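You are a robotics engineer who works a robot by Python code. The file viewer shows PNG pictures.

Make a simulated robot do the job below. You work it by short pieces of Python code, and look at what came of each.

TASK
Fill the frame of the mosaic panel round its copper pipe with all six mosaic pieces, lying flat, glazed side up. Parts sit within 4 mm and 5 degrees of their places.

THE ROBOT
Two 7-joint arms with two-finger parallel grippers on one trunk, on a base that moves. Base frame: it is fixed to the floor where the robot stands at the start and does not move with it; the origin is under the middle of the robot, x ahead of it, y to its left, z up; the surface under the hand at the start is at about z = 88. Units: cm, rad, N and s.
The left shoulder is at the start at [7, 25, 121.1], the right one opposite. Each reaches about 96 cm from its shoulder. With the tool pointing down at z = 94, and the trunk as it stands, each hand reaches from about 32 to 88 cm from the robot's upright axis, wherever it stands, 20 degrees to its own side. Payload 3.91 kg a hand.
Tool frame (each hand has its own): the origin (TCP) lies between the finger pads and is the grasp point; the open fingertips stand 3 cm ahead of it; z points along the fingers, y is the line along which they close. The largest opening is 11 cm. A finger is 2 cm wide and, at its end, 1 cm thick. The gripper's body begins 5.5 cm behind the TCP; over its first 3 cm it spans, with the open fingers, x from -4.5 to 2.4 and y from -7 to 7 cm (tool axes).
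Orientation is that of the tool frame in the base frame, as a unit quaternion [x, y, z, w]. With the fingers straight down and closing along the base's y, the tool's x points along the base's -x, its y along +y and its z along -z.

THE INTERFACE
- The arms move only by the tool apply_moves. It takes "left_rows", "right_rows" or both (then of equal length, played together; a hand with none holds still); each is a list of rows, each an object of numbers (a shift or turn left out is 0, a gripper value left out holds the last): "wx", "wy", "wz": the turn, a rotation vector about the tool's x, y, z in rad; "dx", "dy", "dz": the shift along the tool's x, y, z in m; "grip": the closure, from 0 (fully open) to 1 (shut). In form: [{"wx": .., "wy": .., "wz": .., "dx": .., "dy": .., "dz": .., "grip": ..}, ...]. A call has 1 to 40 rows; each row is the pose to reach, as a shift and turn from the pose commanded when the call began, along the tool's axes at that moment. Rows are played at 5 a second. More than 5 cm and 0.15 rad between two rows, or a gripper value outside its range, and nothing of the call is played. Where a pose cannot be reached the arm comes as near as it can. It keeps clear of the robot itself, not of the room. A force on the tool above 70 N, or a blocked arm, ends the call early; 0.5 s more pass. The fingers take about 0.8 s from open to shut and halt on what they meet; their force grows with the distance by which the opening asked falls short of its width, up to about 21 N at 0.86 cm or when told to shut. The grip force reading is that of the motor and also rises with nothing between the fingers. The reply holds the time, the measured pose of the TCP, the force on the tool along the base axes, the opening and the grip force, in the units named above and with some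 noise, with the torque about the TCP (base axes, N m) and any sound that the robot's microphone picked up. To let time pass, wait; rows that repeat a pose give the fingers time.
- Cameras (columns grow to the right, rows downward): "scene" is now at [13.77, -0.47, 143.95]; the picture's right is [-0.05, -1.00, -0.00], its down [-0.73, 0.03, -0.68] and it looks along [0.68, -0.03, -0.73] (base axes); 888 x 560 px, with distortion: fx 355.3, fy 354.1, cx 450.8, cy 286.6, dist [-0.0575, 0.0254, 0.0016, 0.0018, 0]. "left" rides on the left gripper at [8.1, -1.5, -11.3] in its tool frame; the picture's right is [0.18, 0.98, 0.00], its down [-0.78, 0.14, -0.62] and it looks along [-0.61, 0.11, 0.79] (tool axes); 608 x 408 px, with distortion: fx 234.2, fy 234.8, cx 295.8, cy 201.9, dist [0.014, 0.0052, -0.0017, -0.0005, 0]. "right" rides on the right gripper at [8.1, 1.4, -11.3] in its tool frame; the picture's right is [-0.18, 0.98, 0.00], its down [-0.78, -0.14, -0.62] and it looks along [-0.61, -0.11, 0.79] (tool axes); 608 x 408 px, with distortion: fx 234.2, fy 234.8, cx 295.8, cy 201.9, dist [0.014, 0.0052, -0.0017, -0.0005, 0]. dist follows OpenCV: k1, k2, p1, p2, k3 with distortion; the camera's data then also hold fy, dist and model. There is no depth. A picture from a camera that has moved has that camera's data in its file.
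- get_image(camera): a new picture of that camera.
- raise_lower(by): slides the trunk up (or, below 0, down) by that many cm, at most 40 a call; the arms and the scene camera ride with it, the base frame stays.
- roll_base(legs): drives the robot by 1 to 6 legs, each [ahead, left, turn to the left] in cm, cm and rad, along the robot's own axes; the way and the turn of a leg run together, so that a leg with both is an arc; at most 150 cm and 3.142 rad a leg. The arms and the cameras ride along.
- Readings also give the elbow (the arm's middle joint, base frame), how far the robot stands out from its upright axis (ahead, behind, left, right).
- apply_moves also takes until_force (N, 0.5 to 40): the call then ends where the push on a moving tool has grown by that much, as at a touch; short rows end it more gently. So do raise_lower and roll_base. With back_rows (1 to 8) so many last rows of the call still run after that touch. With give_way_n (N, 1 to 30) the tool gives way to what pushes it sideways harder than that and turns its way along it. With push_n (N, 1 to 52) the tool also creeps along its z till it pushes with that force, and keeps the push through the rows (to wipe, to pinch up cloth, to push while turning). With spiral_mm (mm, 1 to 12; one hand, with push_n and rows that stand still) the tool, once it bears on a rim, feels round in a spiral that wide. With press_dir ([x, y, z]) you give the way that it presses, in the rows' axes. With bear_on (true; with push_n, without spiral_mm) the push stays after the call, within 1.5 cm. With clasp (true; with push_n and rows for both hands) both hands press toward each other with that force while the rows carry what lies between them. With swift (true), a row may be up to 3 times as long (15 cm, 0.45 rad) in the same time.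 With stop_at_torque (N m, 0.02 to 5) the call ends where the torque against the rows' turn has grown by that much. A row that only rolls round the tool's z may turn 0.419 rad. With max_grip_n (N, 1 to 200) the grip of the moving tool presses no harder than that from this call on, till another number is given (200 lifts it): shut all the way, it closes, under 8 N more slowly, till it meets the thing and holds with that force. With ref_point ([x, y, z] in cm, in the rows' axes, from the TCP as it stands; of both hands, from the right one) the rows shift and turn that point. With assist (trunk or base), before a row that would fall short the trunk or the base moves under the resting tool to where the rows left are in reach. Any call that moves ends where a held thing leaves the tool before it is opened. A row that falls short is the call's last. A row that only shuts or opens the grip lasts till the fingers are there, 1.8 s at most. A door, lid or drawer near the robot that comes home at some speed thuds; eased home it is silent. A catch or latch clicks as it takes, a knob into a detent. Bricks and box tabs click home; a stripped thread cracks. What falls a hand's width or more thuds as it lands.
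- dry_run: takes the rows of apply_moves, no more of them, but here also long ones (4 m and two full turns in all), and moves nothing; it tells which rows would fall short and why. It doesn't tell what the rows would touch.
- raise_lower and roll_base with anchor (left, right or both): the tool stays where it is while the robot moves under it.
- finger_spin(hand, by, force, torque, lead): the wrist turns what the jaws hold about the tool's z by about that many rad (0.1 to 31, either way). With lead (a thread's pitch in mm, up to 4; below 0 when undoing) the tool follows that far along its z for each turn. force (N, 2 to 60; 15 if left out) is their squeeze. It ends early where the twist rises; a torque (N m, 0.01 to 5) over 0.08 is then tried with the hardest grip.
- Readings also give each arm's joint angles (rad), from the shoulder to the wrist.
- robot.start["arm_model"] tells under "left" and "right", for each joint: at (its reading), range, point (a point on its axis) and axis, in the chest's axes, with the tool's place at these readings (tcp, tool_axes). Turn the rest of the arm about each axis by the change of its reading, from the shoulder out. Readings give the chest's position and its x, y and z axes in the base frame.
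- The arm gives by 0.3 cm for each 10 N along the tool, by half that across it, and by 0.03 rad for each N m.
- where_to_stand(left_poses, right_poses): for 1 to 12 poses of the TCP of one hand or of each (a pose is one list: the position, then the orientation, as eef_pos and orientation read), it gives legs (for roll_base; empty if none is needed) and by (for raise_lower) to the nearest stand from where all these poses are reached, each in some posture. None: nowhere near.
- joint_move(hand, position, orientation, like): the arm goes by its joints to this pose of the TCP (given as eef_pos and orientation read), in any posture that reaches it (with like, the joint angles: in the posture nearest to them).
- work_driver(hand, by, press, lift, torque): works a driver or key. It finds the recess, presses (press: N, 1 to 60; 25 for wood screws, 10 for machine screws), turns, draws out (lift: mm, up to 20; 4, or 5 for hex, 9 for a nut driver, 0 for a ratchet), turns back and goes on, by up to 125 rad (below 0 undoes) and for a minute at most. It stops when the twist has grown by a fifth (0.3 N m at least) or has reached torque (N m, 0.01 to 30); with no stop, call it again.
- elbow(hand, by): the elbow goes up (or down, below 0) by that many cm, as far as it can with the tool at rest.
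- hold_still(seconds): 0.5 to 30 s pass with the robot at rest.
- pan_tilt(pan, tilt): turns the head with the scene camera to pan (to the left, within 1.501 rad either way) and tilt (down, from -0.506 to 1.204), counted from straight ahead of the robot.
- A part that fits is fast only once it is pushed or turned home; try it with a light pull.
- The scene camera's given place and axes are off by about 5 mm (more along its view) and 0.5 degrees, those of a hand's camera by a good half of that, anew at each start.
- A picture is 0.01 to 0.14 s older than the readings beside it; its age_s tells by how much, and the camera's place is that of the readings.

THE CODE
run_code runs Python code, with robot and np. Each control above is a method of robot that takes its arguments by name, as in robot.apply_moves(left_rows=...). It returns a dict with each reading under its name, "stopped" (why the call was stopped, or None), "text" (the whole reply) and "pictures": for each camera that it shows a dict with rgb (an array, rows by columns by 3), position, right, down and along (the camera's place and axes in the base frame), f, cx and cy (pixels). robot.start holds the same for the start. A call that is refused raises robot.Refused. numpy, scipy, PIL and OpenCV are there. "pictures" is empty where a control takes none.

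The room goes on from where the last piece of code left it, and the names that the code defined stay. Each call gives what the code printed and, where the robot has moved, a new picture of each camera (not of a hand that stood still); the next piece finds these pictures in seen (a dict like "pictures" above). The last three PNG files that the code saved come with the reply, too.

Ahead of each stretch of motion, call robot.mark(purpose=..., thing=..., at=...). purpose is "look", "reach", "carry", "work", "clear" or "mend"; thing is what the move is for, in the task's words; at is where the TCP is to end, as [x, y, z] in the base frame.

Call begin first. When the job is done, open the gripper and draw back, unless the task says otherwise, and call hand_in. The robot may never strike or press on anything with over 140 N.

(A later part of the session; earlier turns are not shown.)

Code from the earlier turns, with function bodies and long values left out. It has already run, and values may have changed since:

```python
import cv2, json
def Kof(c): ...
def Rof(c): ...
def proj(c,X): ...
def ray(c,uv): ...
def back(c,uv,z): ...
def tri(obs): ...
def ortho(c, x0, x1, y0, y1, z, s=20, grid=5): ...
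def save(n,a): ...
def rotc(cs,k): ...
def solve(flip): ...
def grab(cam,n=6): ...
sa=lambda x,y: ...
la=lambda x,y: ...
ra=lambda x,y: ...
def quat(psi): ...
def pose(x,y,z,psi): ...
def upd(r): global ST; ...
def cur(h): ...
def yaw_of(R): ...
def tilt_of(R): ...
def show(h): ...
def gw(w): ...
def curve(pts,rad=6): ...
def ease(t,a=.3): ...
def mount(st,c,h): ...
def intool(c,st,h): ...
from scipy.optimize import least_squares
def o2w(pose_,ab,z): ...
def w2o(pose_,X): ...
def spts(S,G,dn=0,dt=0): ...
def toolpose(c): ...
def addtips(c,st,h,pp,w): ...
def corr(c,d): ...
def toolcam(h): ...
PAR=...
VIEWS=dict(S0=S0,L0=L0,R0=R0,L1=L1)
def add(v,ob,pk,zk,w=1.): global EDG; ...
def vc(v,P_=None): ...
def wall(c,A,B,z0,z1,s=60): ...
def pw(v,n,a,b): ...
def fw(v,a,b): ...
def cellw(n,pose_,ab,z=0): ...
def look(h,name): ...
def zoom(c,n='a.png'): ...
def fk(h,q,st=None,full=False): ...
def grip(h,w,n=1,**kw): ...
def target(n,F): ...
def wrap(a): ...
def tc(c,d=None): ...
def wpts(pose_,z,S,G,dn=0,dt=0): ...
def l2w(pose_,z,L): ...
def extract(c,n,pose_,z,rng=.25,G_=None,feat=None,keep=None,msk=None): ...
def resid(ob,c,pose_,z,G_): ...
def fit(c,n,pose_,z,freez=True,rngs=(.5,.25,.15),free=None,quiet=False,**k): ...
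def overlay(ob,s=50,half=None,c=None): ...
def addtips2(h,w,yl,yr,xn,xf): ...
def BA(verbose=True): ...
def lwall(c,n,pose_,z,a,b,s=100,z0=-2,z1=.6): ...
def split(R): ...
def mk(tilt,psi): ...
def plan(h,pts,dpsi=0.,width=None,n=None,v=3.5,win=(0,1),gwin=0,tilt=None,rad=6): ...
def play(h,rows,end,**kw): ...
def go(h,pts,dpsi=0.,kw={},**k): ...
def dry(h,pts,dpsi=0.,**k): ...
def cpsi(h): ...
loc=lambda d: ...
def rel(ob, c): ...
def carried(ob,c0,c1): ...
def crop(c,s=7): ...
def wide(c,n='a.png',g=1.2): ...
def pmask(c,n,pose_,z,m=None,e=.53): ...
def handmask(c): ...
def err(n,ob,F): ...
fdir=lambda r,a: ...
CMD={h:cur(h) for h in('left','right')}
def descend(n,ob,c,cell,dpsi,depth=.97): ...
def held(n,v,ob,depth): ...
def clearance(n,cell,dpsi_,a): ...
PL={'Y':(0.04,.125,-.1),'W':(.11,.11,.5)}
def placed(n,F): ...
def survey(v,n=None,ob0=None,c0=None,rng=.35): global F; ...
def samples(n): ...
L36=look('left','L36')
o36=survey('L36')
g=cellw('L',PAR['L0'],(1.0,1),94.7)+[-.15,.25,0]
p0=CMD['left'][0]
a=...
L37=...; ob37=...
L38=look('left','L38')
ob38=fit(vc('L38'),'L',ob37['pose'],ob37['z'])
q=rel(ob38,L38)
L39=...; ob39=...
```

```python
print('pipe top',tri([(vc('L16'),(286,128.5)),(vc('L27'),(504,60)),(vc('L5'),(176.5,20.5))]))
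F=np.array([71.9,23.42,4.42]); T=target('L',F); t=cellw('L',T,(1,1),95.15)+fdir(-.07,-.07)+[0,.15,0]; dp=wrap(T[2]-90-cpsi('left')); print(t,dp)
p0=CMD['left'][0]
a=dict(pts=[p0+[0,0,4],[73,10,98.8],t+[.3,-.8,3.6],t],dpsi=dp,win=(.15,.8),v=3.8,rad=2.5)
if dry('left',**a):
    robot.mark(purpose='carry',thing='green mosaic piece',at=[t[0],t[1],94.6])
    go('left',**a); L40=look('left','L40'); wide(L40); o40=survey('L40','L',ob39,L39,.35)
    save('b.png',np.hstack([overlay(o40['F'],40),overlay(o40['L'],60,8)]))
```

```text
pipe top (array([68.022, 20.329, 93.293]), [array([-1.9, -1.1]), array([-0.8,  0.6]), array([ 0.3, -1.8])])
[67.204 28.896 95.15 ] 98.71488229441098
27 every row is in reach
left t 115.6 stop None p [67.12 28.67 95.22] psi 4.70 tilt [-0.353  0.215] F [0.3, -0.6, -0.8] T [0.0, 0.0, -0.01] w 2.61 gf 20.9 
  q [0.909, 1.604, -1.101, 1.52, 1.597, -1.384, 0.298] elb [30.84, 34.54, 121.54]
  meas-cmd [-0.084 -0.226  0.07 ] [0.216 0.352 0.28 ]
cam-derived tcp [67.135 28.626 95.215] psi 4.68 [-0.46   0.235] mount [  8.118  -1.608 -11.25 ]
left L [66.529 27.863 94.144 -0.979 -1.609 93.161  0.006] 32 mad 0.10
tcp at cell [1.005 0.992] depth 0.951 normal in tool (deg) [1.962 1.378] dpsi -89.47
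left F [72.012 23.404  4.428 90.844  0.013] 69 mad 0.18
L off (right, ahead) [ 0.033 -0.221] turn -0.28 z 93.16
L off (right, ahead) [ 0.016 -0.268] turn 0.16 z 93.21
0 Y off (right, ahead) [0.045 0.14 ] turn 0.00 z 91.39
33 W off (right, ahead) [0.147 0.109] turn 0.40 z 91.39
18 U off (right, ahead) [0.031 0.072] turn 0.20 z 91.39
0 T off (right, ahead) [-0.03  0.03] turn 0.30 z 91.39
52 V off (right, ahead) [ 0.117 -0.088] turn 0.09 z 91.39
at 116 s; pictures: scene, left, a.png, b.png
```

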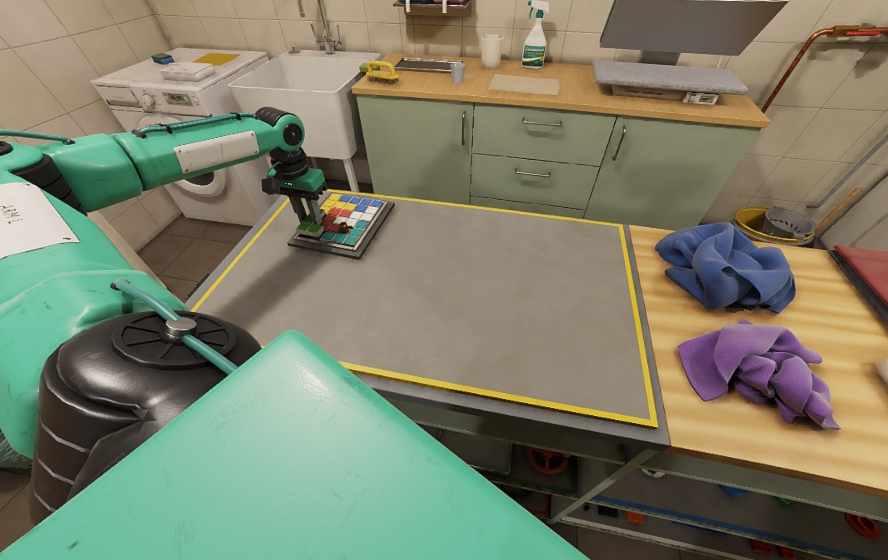

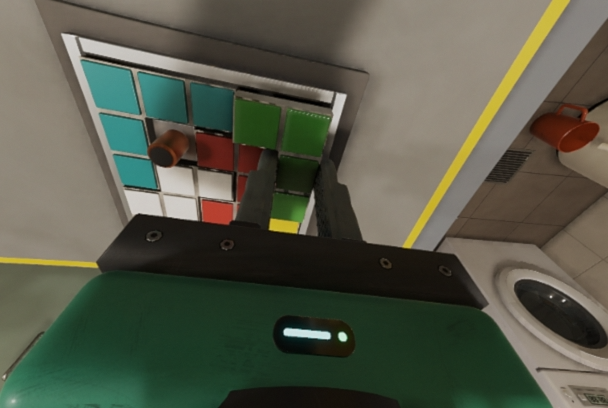

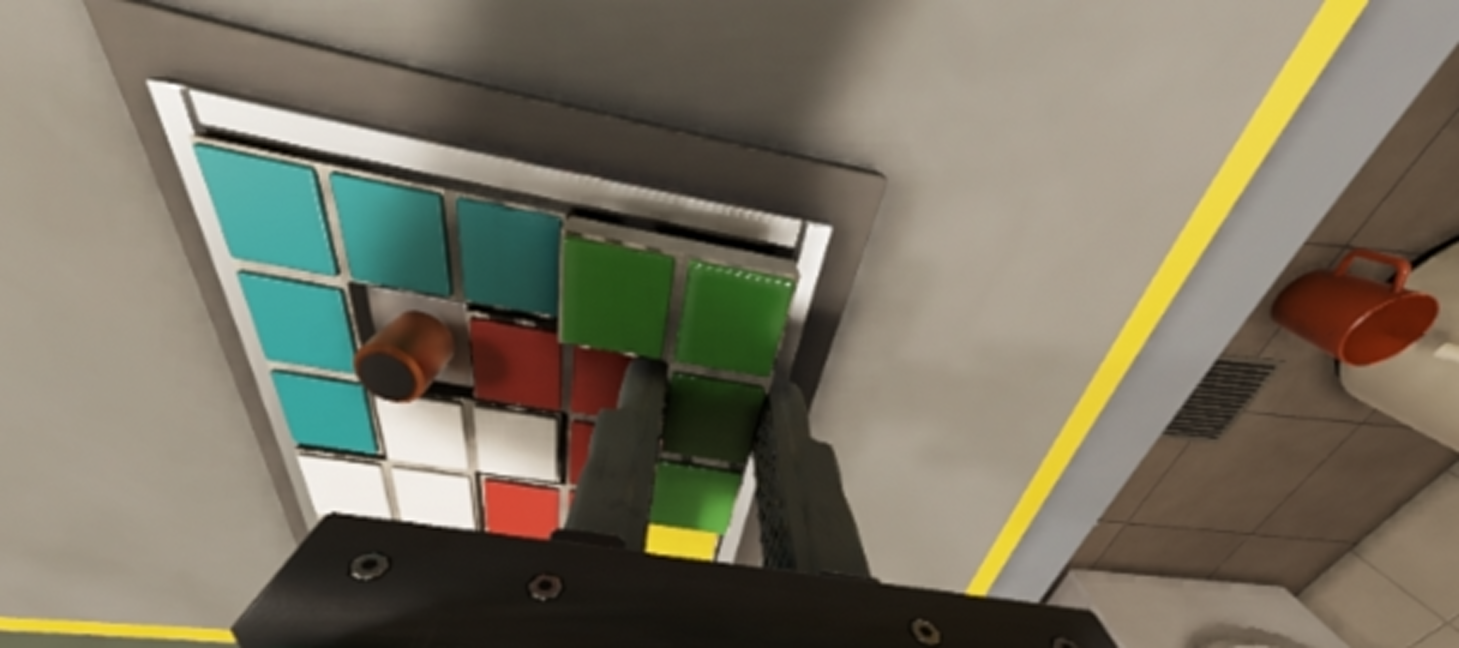

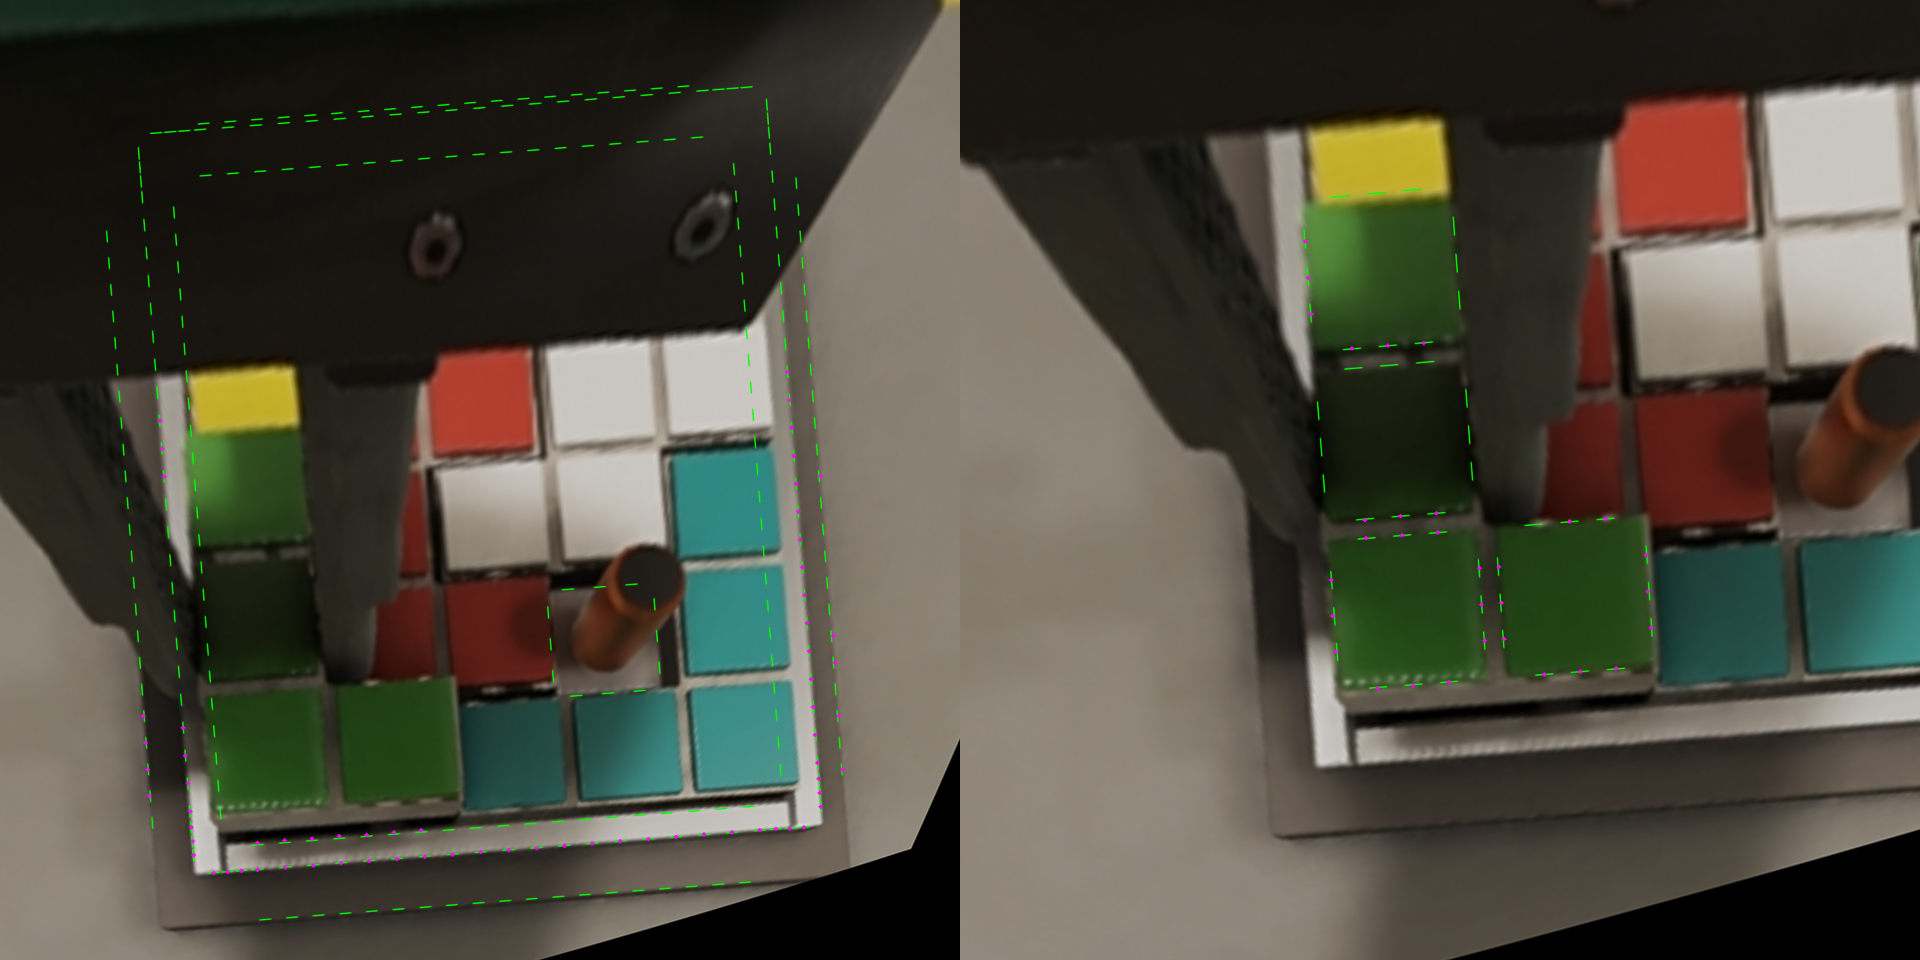

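```python
q=CMD['left'][0]+fdir(-.08,.19)
go('left',[q+[0,0,-.2],q+[0,0,-.62]],-.1,n=6,rad=.15,kw=dict(until_force=3.5))
L41=look('left','L41'); wide(L41); o41=survey('L41','L',ob39,L39)
```

```text
left t 117.1 stop None p [67.22 28.67 94.84] psi 4.70 tilt [-0.353  0.215] F [-1.5, 0.4, 1.3] T [-0.07, -0.01, -0.03] w 2.61 gf 21.3 
  q [0.904, 1.595, -1.105, 1.506, 1.597, -1.375, 0.291] elb [31.19, 34.26, 121.55]
  meas-cmd [-0.167 -0.32   0.31 ] [0.216 0.352 0.38 ]
cam-derived tcp [67.375 28.78  94.61 ] psi 4.64 [-0.467  0.135] mount [  7.963  -1.441 -11.03 ]
left L [66.759 28.012 94.079 -1.068 -1.56  92.575  0.007] 32 mad 0.06
tcp at cell [1.008 0.993] depth 0.969 normal in tool (deg) [1.922 1.363] dpsi -89.44
left F [72.057 23.422  4.382 90.814  0.003] 72 mad 0.19
L off (right, ahead) [-0.079 -0.03 ] turn -0.30 z 92.58
L off (right, ahead) [-0.098 -0.067] turn 0.17 z 92.61
0 Y off (right, ahead) [0.045 0.14 ] turn 0.00 z 91.36
29 W off (right, ahead) [0.137 0.11 ] turn 0.51 z 91.36
20 U off (right, ahead) [0.014 0.079] turn 0.15 z 91.36
0 T off (right, ahead) [-0.03  0.03] turn 0.30 z 91.36
54 V off (right, ahead) [ 0.107 -0.081] turn 0.13 z 91.36
at 117 s; pictures: scene, left, a.png
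```

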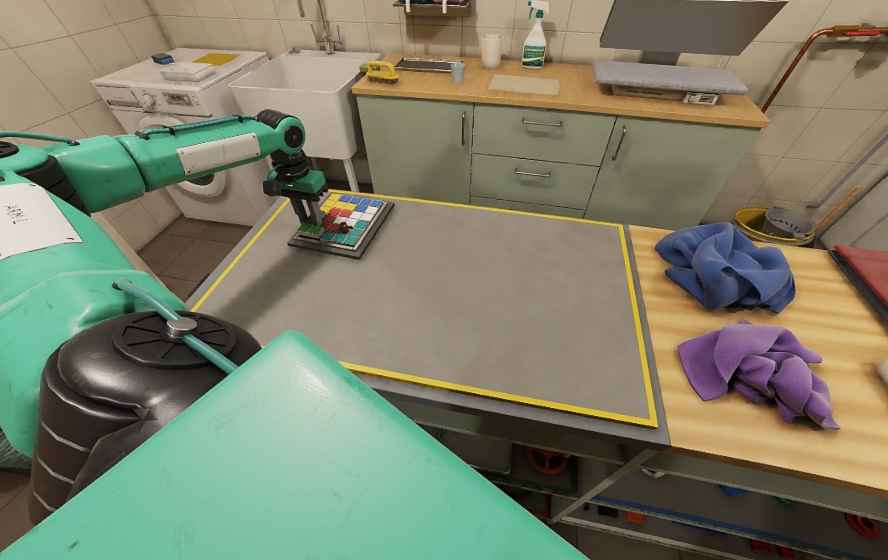

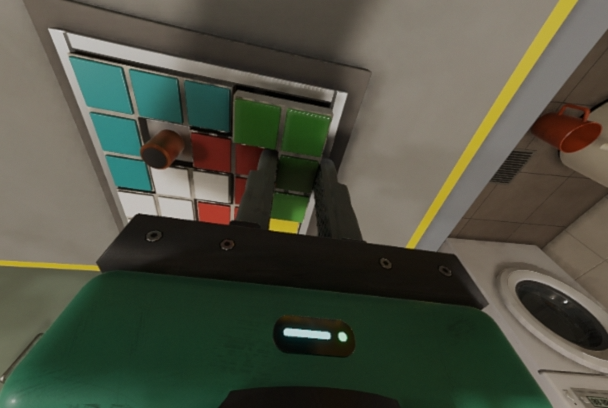

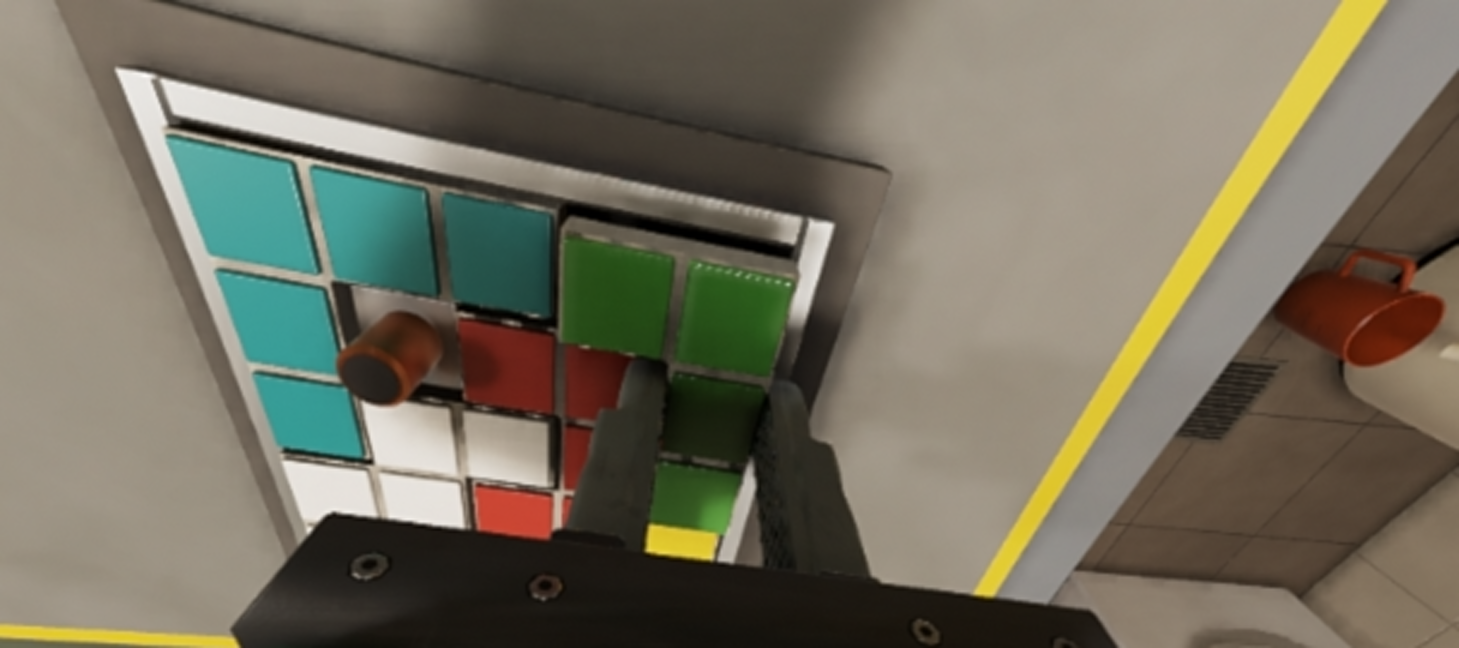

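```python
robot.mark(purpose='clear',thing='green mosaic piece',at=[64,24,108])
grip('left',3.5); PL['L']=(-.08,-.05,0)
L42=look('left','L42'); zoom(L42); o42=survey('L42')
fit(vc('L42'),'L',np.r_[o42['L']['pose'],0,0],o42['L']['z'],rngs=(.2,.15));
```

```text
left t 118.1 stop None p [67.25 28.7  94.84] psi 4.70 tilt [-0.348  0.1  ] F [-0.1, 0.9, 1.6] T [-0.03, 0.02, 0.0] w 3.51 gf 0.2 
  q [0.904, 1.595, -1.105, 1.504, 1.599, -1.375, 0.29] elb [31.17, 34.08, 121.21]
cam-derived tcp [67.41  28.815 94.614] psi 4.63 [-0.494  0.059] mount [  7.952  -1.444 -11.036]
left F [72.045 23.432  4.411 90.829 -0.006] 63 mad 0.01
0 Y off (right, ahead) [0.045 0.14 ] turn 0.00 z 91.38
27 W off (right, ahead) [0.142 0.116] turn 0.44 z 91.38
22 U off (right, ahead) [0.078 0.119] turn 0.03 z 91.38
7 T off (right, ahead) [-0.018  0.112] turn -0.35 z 91.38
55 V off (right, ahead) [ 0.107 -0.072] turn 0.11 z 91.38
43 L off (right, ahead) [-0.085 -0.003] turn -0.23 z 91.38
left L [66.76  28.026 94.084 -1.059 -0.76  91.413  0.005] 43 mad 0.14
at 118 s; pictures: scene, left, a.png
```

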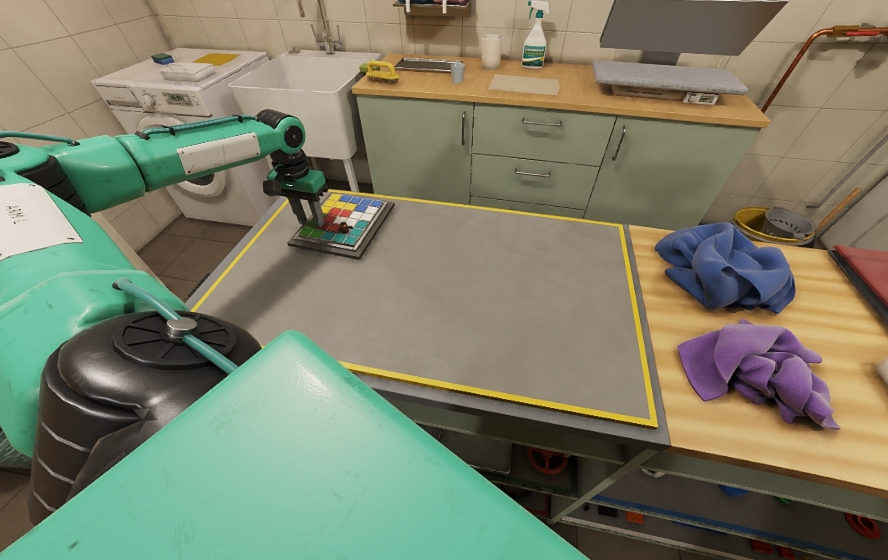

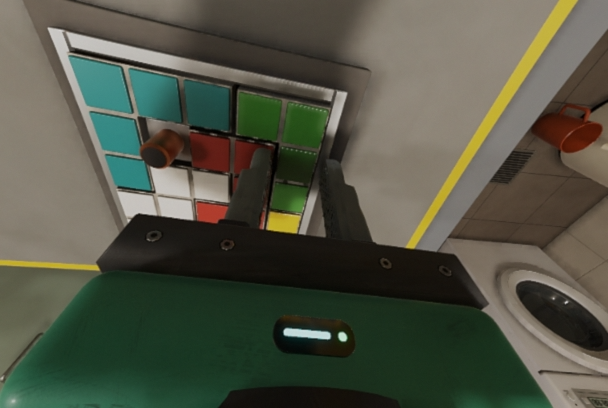

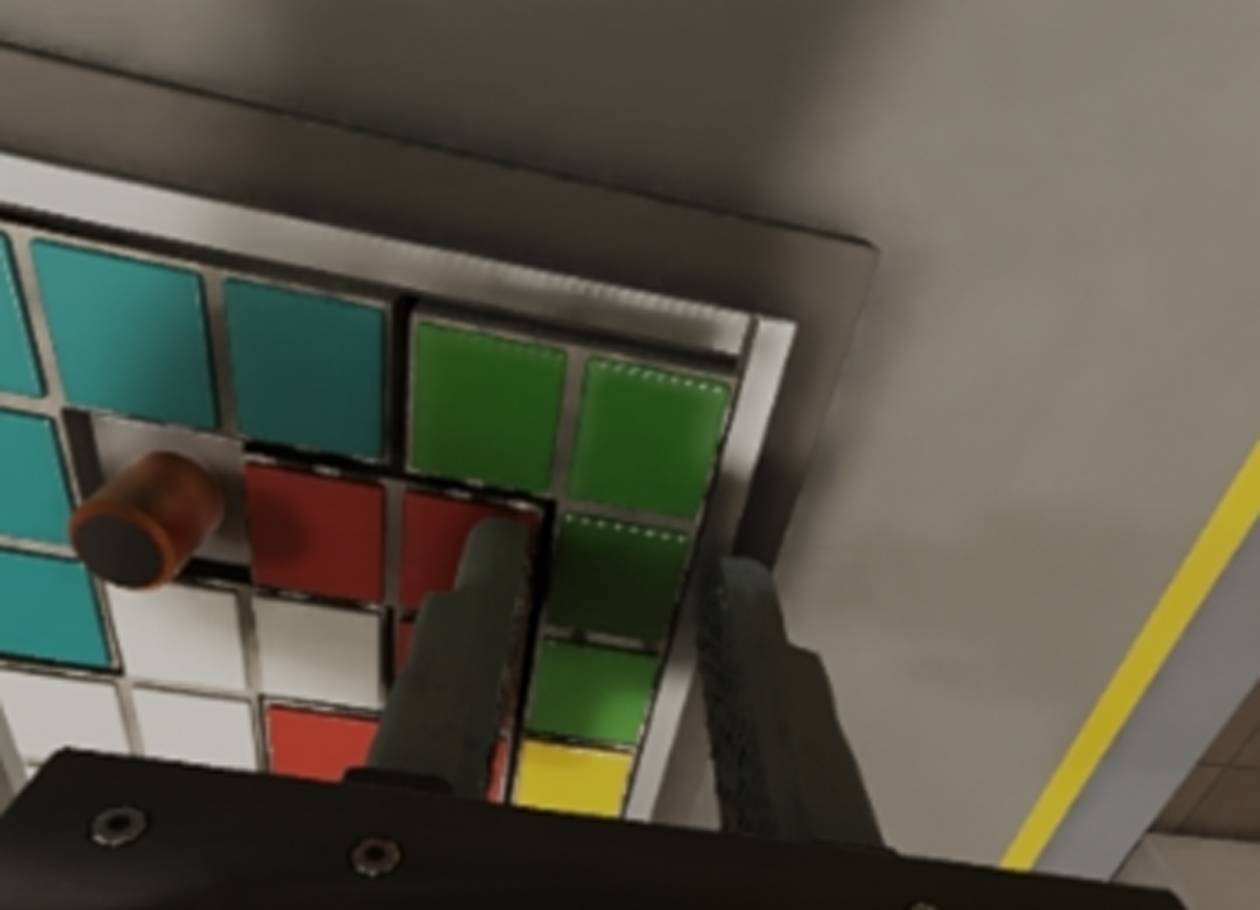

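```python
robot.mark(purpose='clear',thing='mosaic panel',at=[69,23,112])
p0=CMD['left'][0]
go('left',[p0+[0,0,6],[69,23,112]],width=11,gwin=.45,v=3,rad=4)
L43=look('left','L43'); o43=survey('L43')
for k in PL: fit(vc('L43'),k,np.r_[o43[k]['pose'],0,0],o43[k]['z'],rngs=(.2,.15))
S9=grab('scene')
save('a.png',ortho(vc('L43'),59,85,11,36,91.45,40,0)); save('b.png',cv2.resize(S9['rgb'][175:270,275:405],None,fx=9,fy=9,interpolation=cv2.INTER_CUBIC))
```

```text
left t 120.9 stop None p [ 68.88  22.69 112.07] psi 4.59 tilt [-0.348  0.101] F [-0.2, 0.5, -0.1] T [0.04, -0.03, 0.01] w 10.99 gf 0.0 
  q [1.127, 1.482, -0.819, 1.552, 1.525, -1.883, 0.428] elb [34.74, 32.88, 120.1]
  meas-cmd [-0.12 -0.31  0.07] [0.102 0.348 0.266]
cam-derived tcp [ 69.05   22.934 111.918] psi 4.69 [-0.435 -0.034] mount [  7.939  -1.32  -11.106]
left F [71.992 23.548  4.468 90.793 -0.005] 118 mad 0.06
51 Y off (right, ahead) [0.055 0.135] turn -0.19 z 91.34
58 W off (right, ahead) [0.106 0.116] turn 0.50 z 91.34
60 U off (right, ahead) [0.068 0.099] turn -0.22 z 91.34
60 T off (right, ahead) [-0.045  0.066] turn 0.79 z 91.34
59 V off (right, ahead) [ 0.098 -0.06 ] turn 0.14 z 91.34
43 L off (right, ahead) [-0.059 -0.027] turn -0.36 z 91.34
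left Y [ 78.596  22.325 184.292  -0.155  -0.863  91.499  -0.061] 50 mad 0.06
left W [73.072 20.171 95.268  0.47   1.438 91.753 -0.003] 58 mad 0.14
left U [70.357 24.961 94.399 -0.226  3.425 92.118 -0.018] 60 mad 0.15
left T [75.666 27.715 94.856 -1.714  1.315 91.942 -0.031] 60 mad 0.17
left V [ 66.886  19.137 274.725   3.162   1.353  91.72   -0.013] 60 mad 0.13
left L [66.575 27.937 94.417  1.315  4.269 92.112  0.034] 42 mad 0.23
at 121 s; pictures: scene, left, a.png, b.png
```

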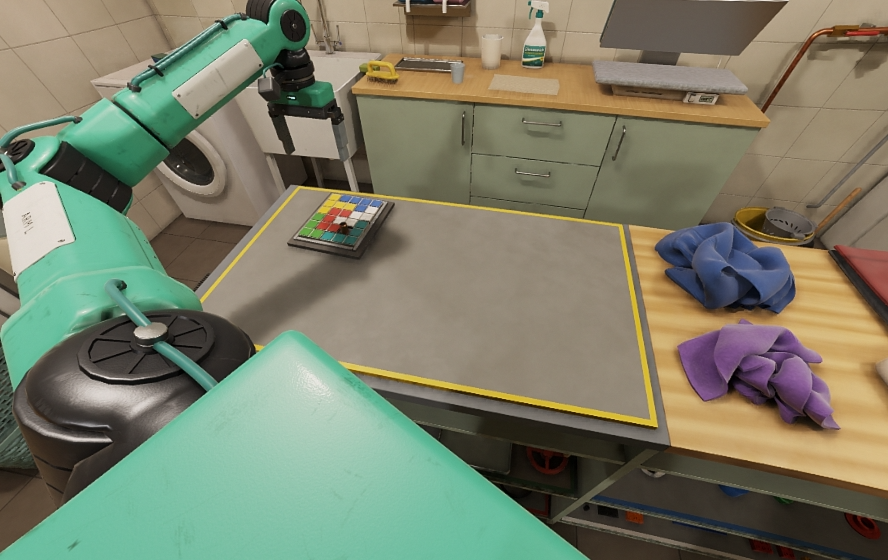

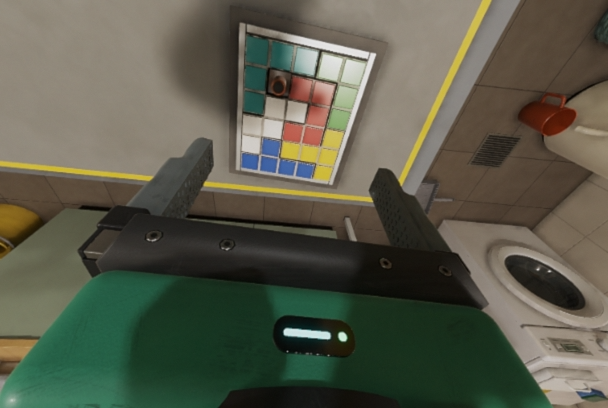

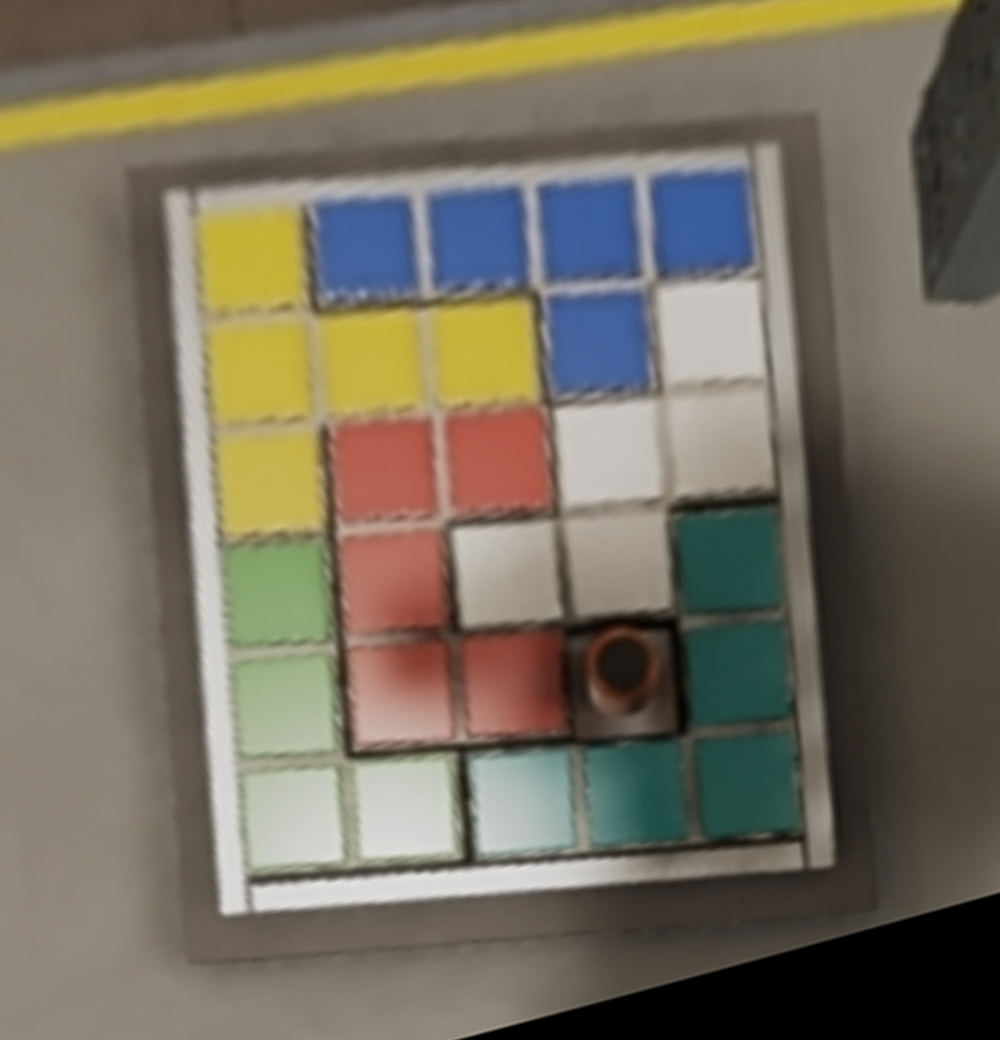

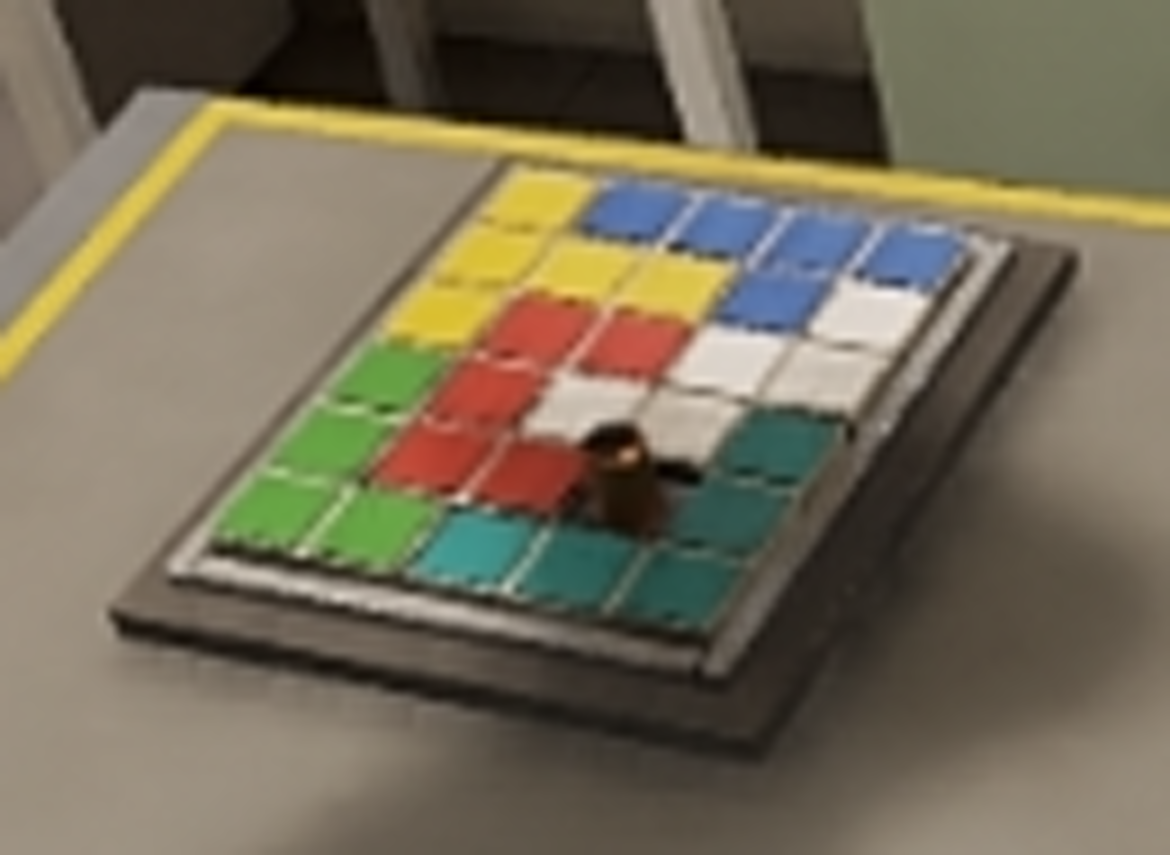

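```python
VIEWS['S9']=S9; cs=vc('S9'); cl_=vc('L43'); z0=o43['Y']['z']
os_={k:fit(cs,k,o43[k]['pose'],z0,freez=False,rngs=(.45,.3,.25),quiet=True) for k in 'YUTVL'}
off=np.median([os_[k]['pose'][:2]-o43[k]['pose'][:2] for k in os_],0); print('common offset',off)
cs2=dict(cs); cs2['position']=cs['position']-np.r_[off,0]
for k in os_:
    r=least_squares(lambda x:np.r_[resid(o43[k],cl_,x[:5],x[5],o43[k]['G']),resid(os_[k],cs2,x[:5],x[5],os_[k]['G'])],np.r_[o43[k]['pose'],0,0,z0],loss='soft_l1',f_scale=.25)
    print(k,'tilt',r.x[3:5],'height vs level %.2f'%(r.x[5]-z0))
save('a.png',ortho(cs2,59,85,11,36,z0,36,0))
```

```text
common offset [ 0.079 -0.088]
Y tilt [-0.054 -1.744] height vs level -0.08
U tilt [ 1.915 -0.562] height vs level 0.00
T tilt [0.928 0.054] height vs level 0.01
V tilt [ 0.855 -0.373] height vs level 0.03
L tilt [2.293 0.97 ] height vs level 0.04
at 121 s; pictures: a.png
```

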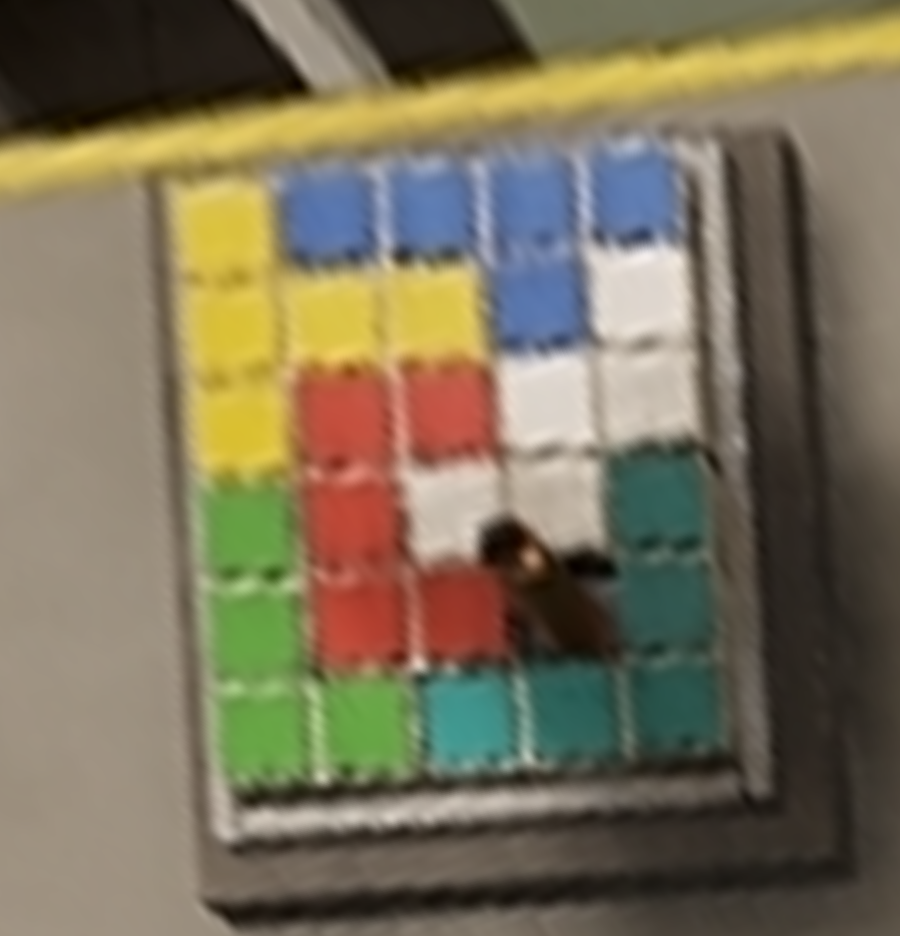

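Request:
hand_in()

```text
Handed in.
```

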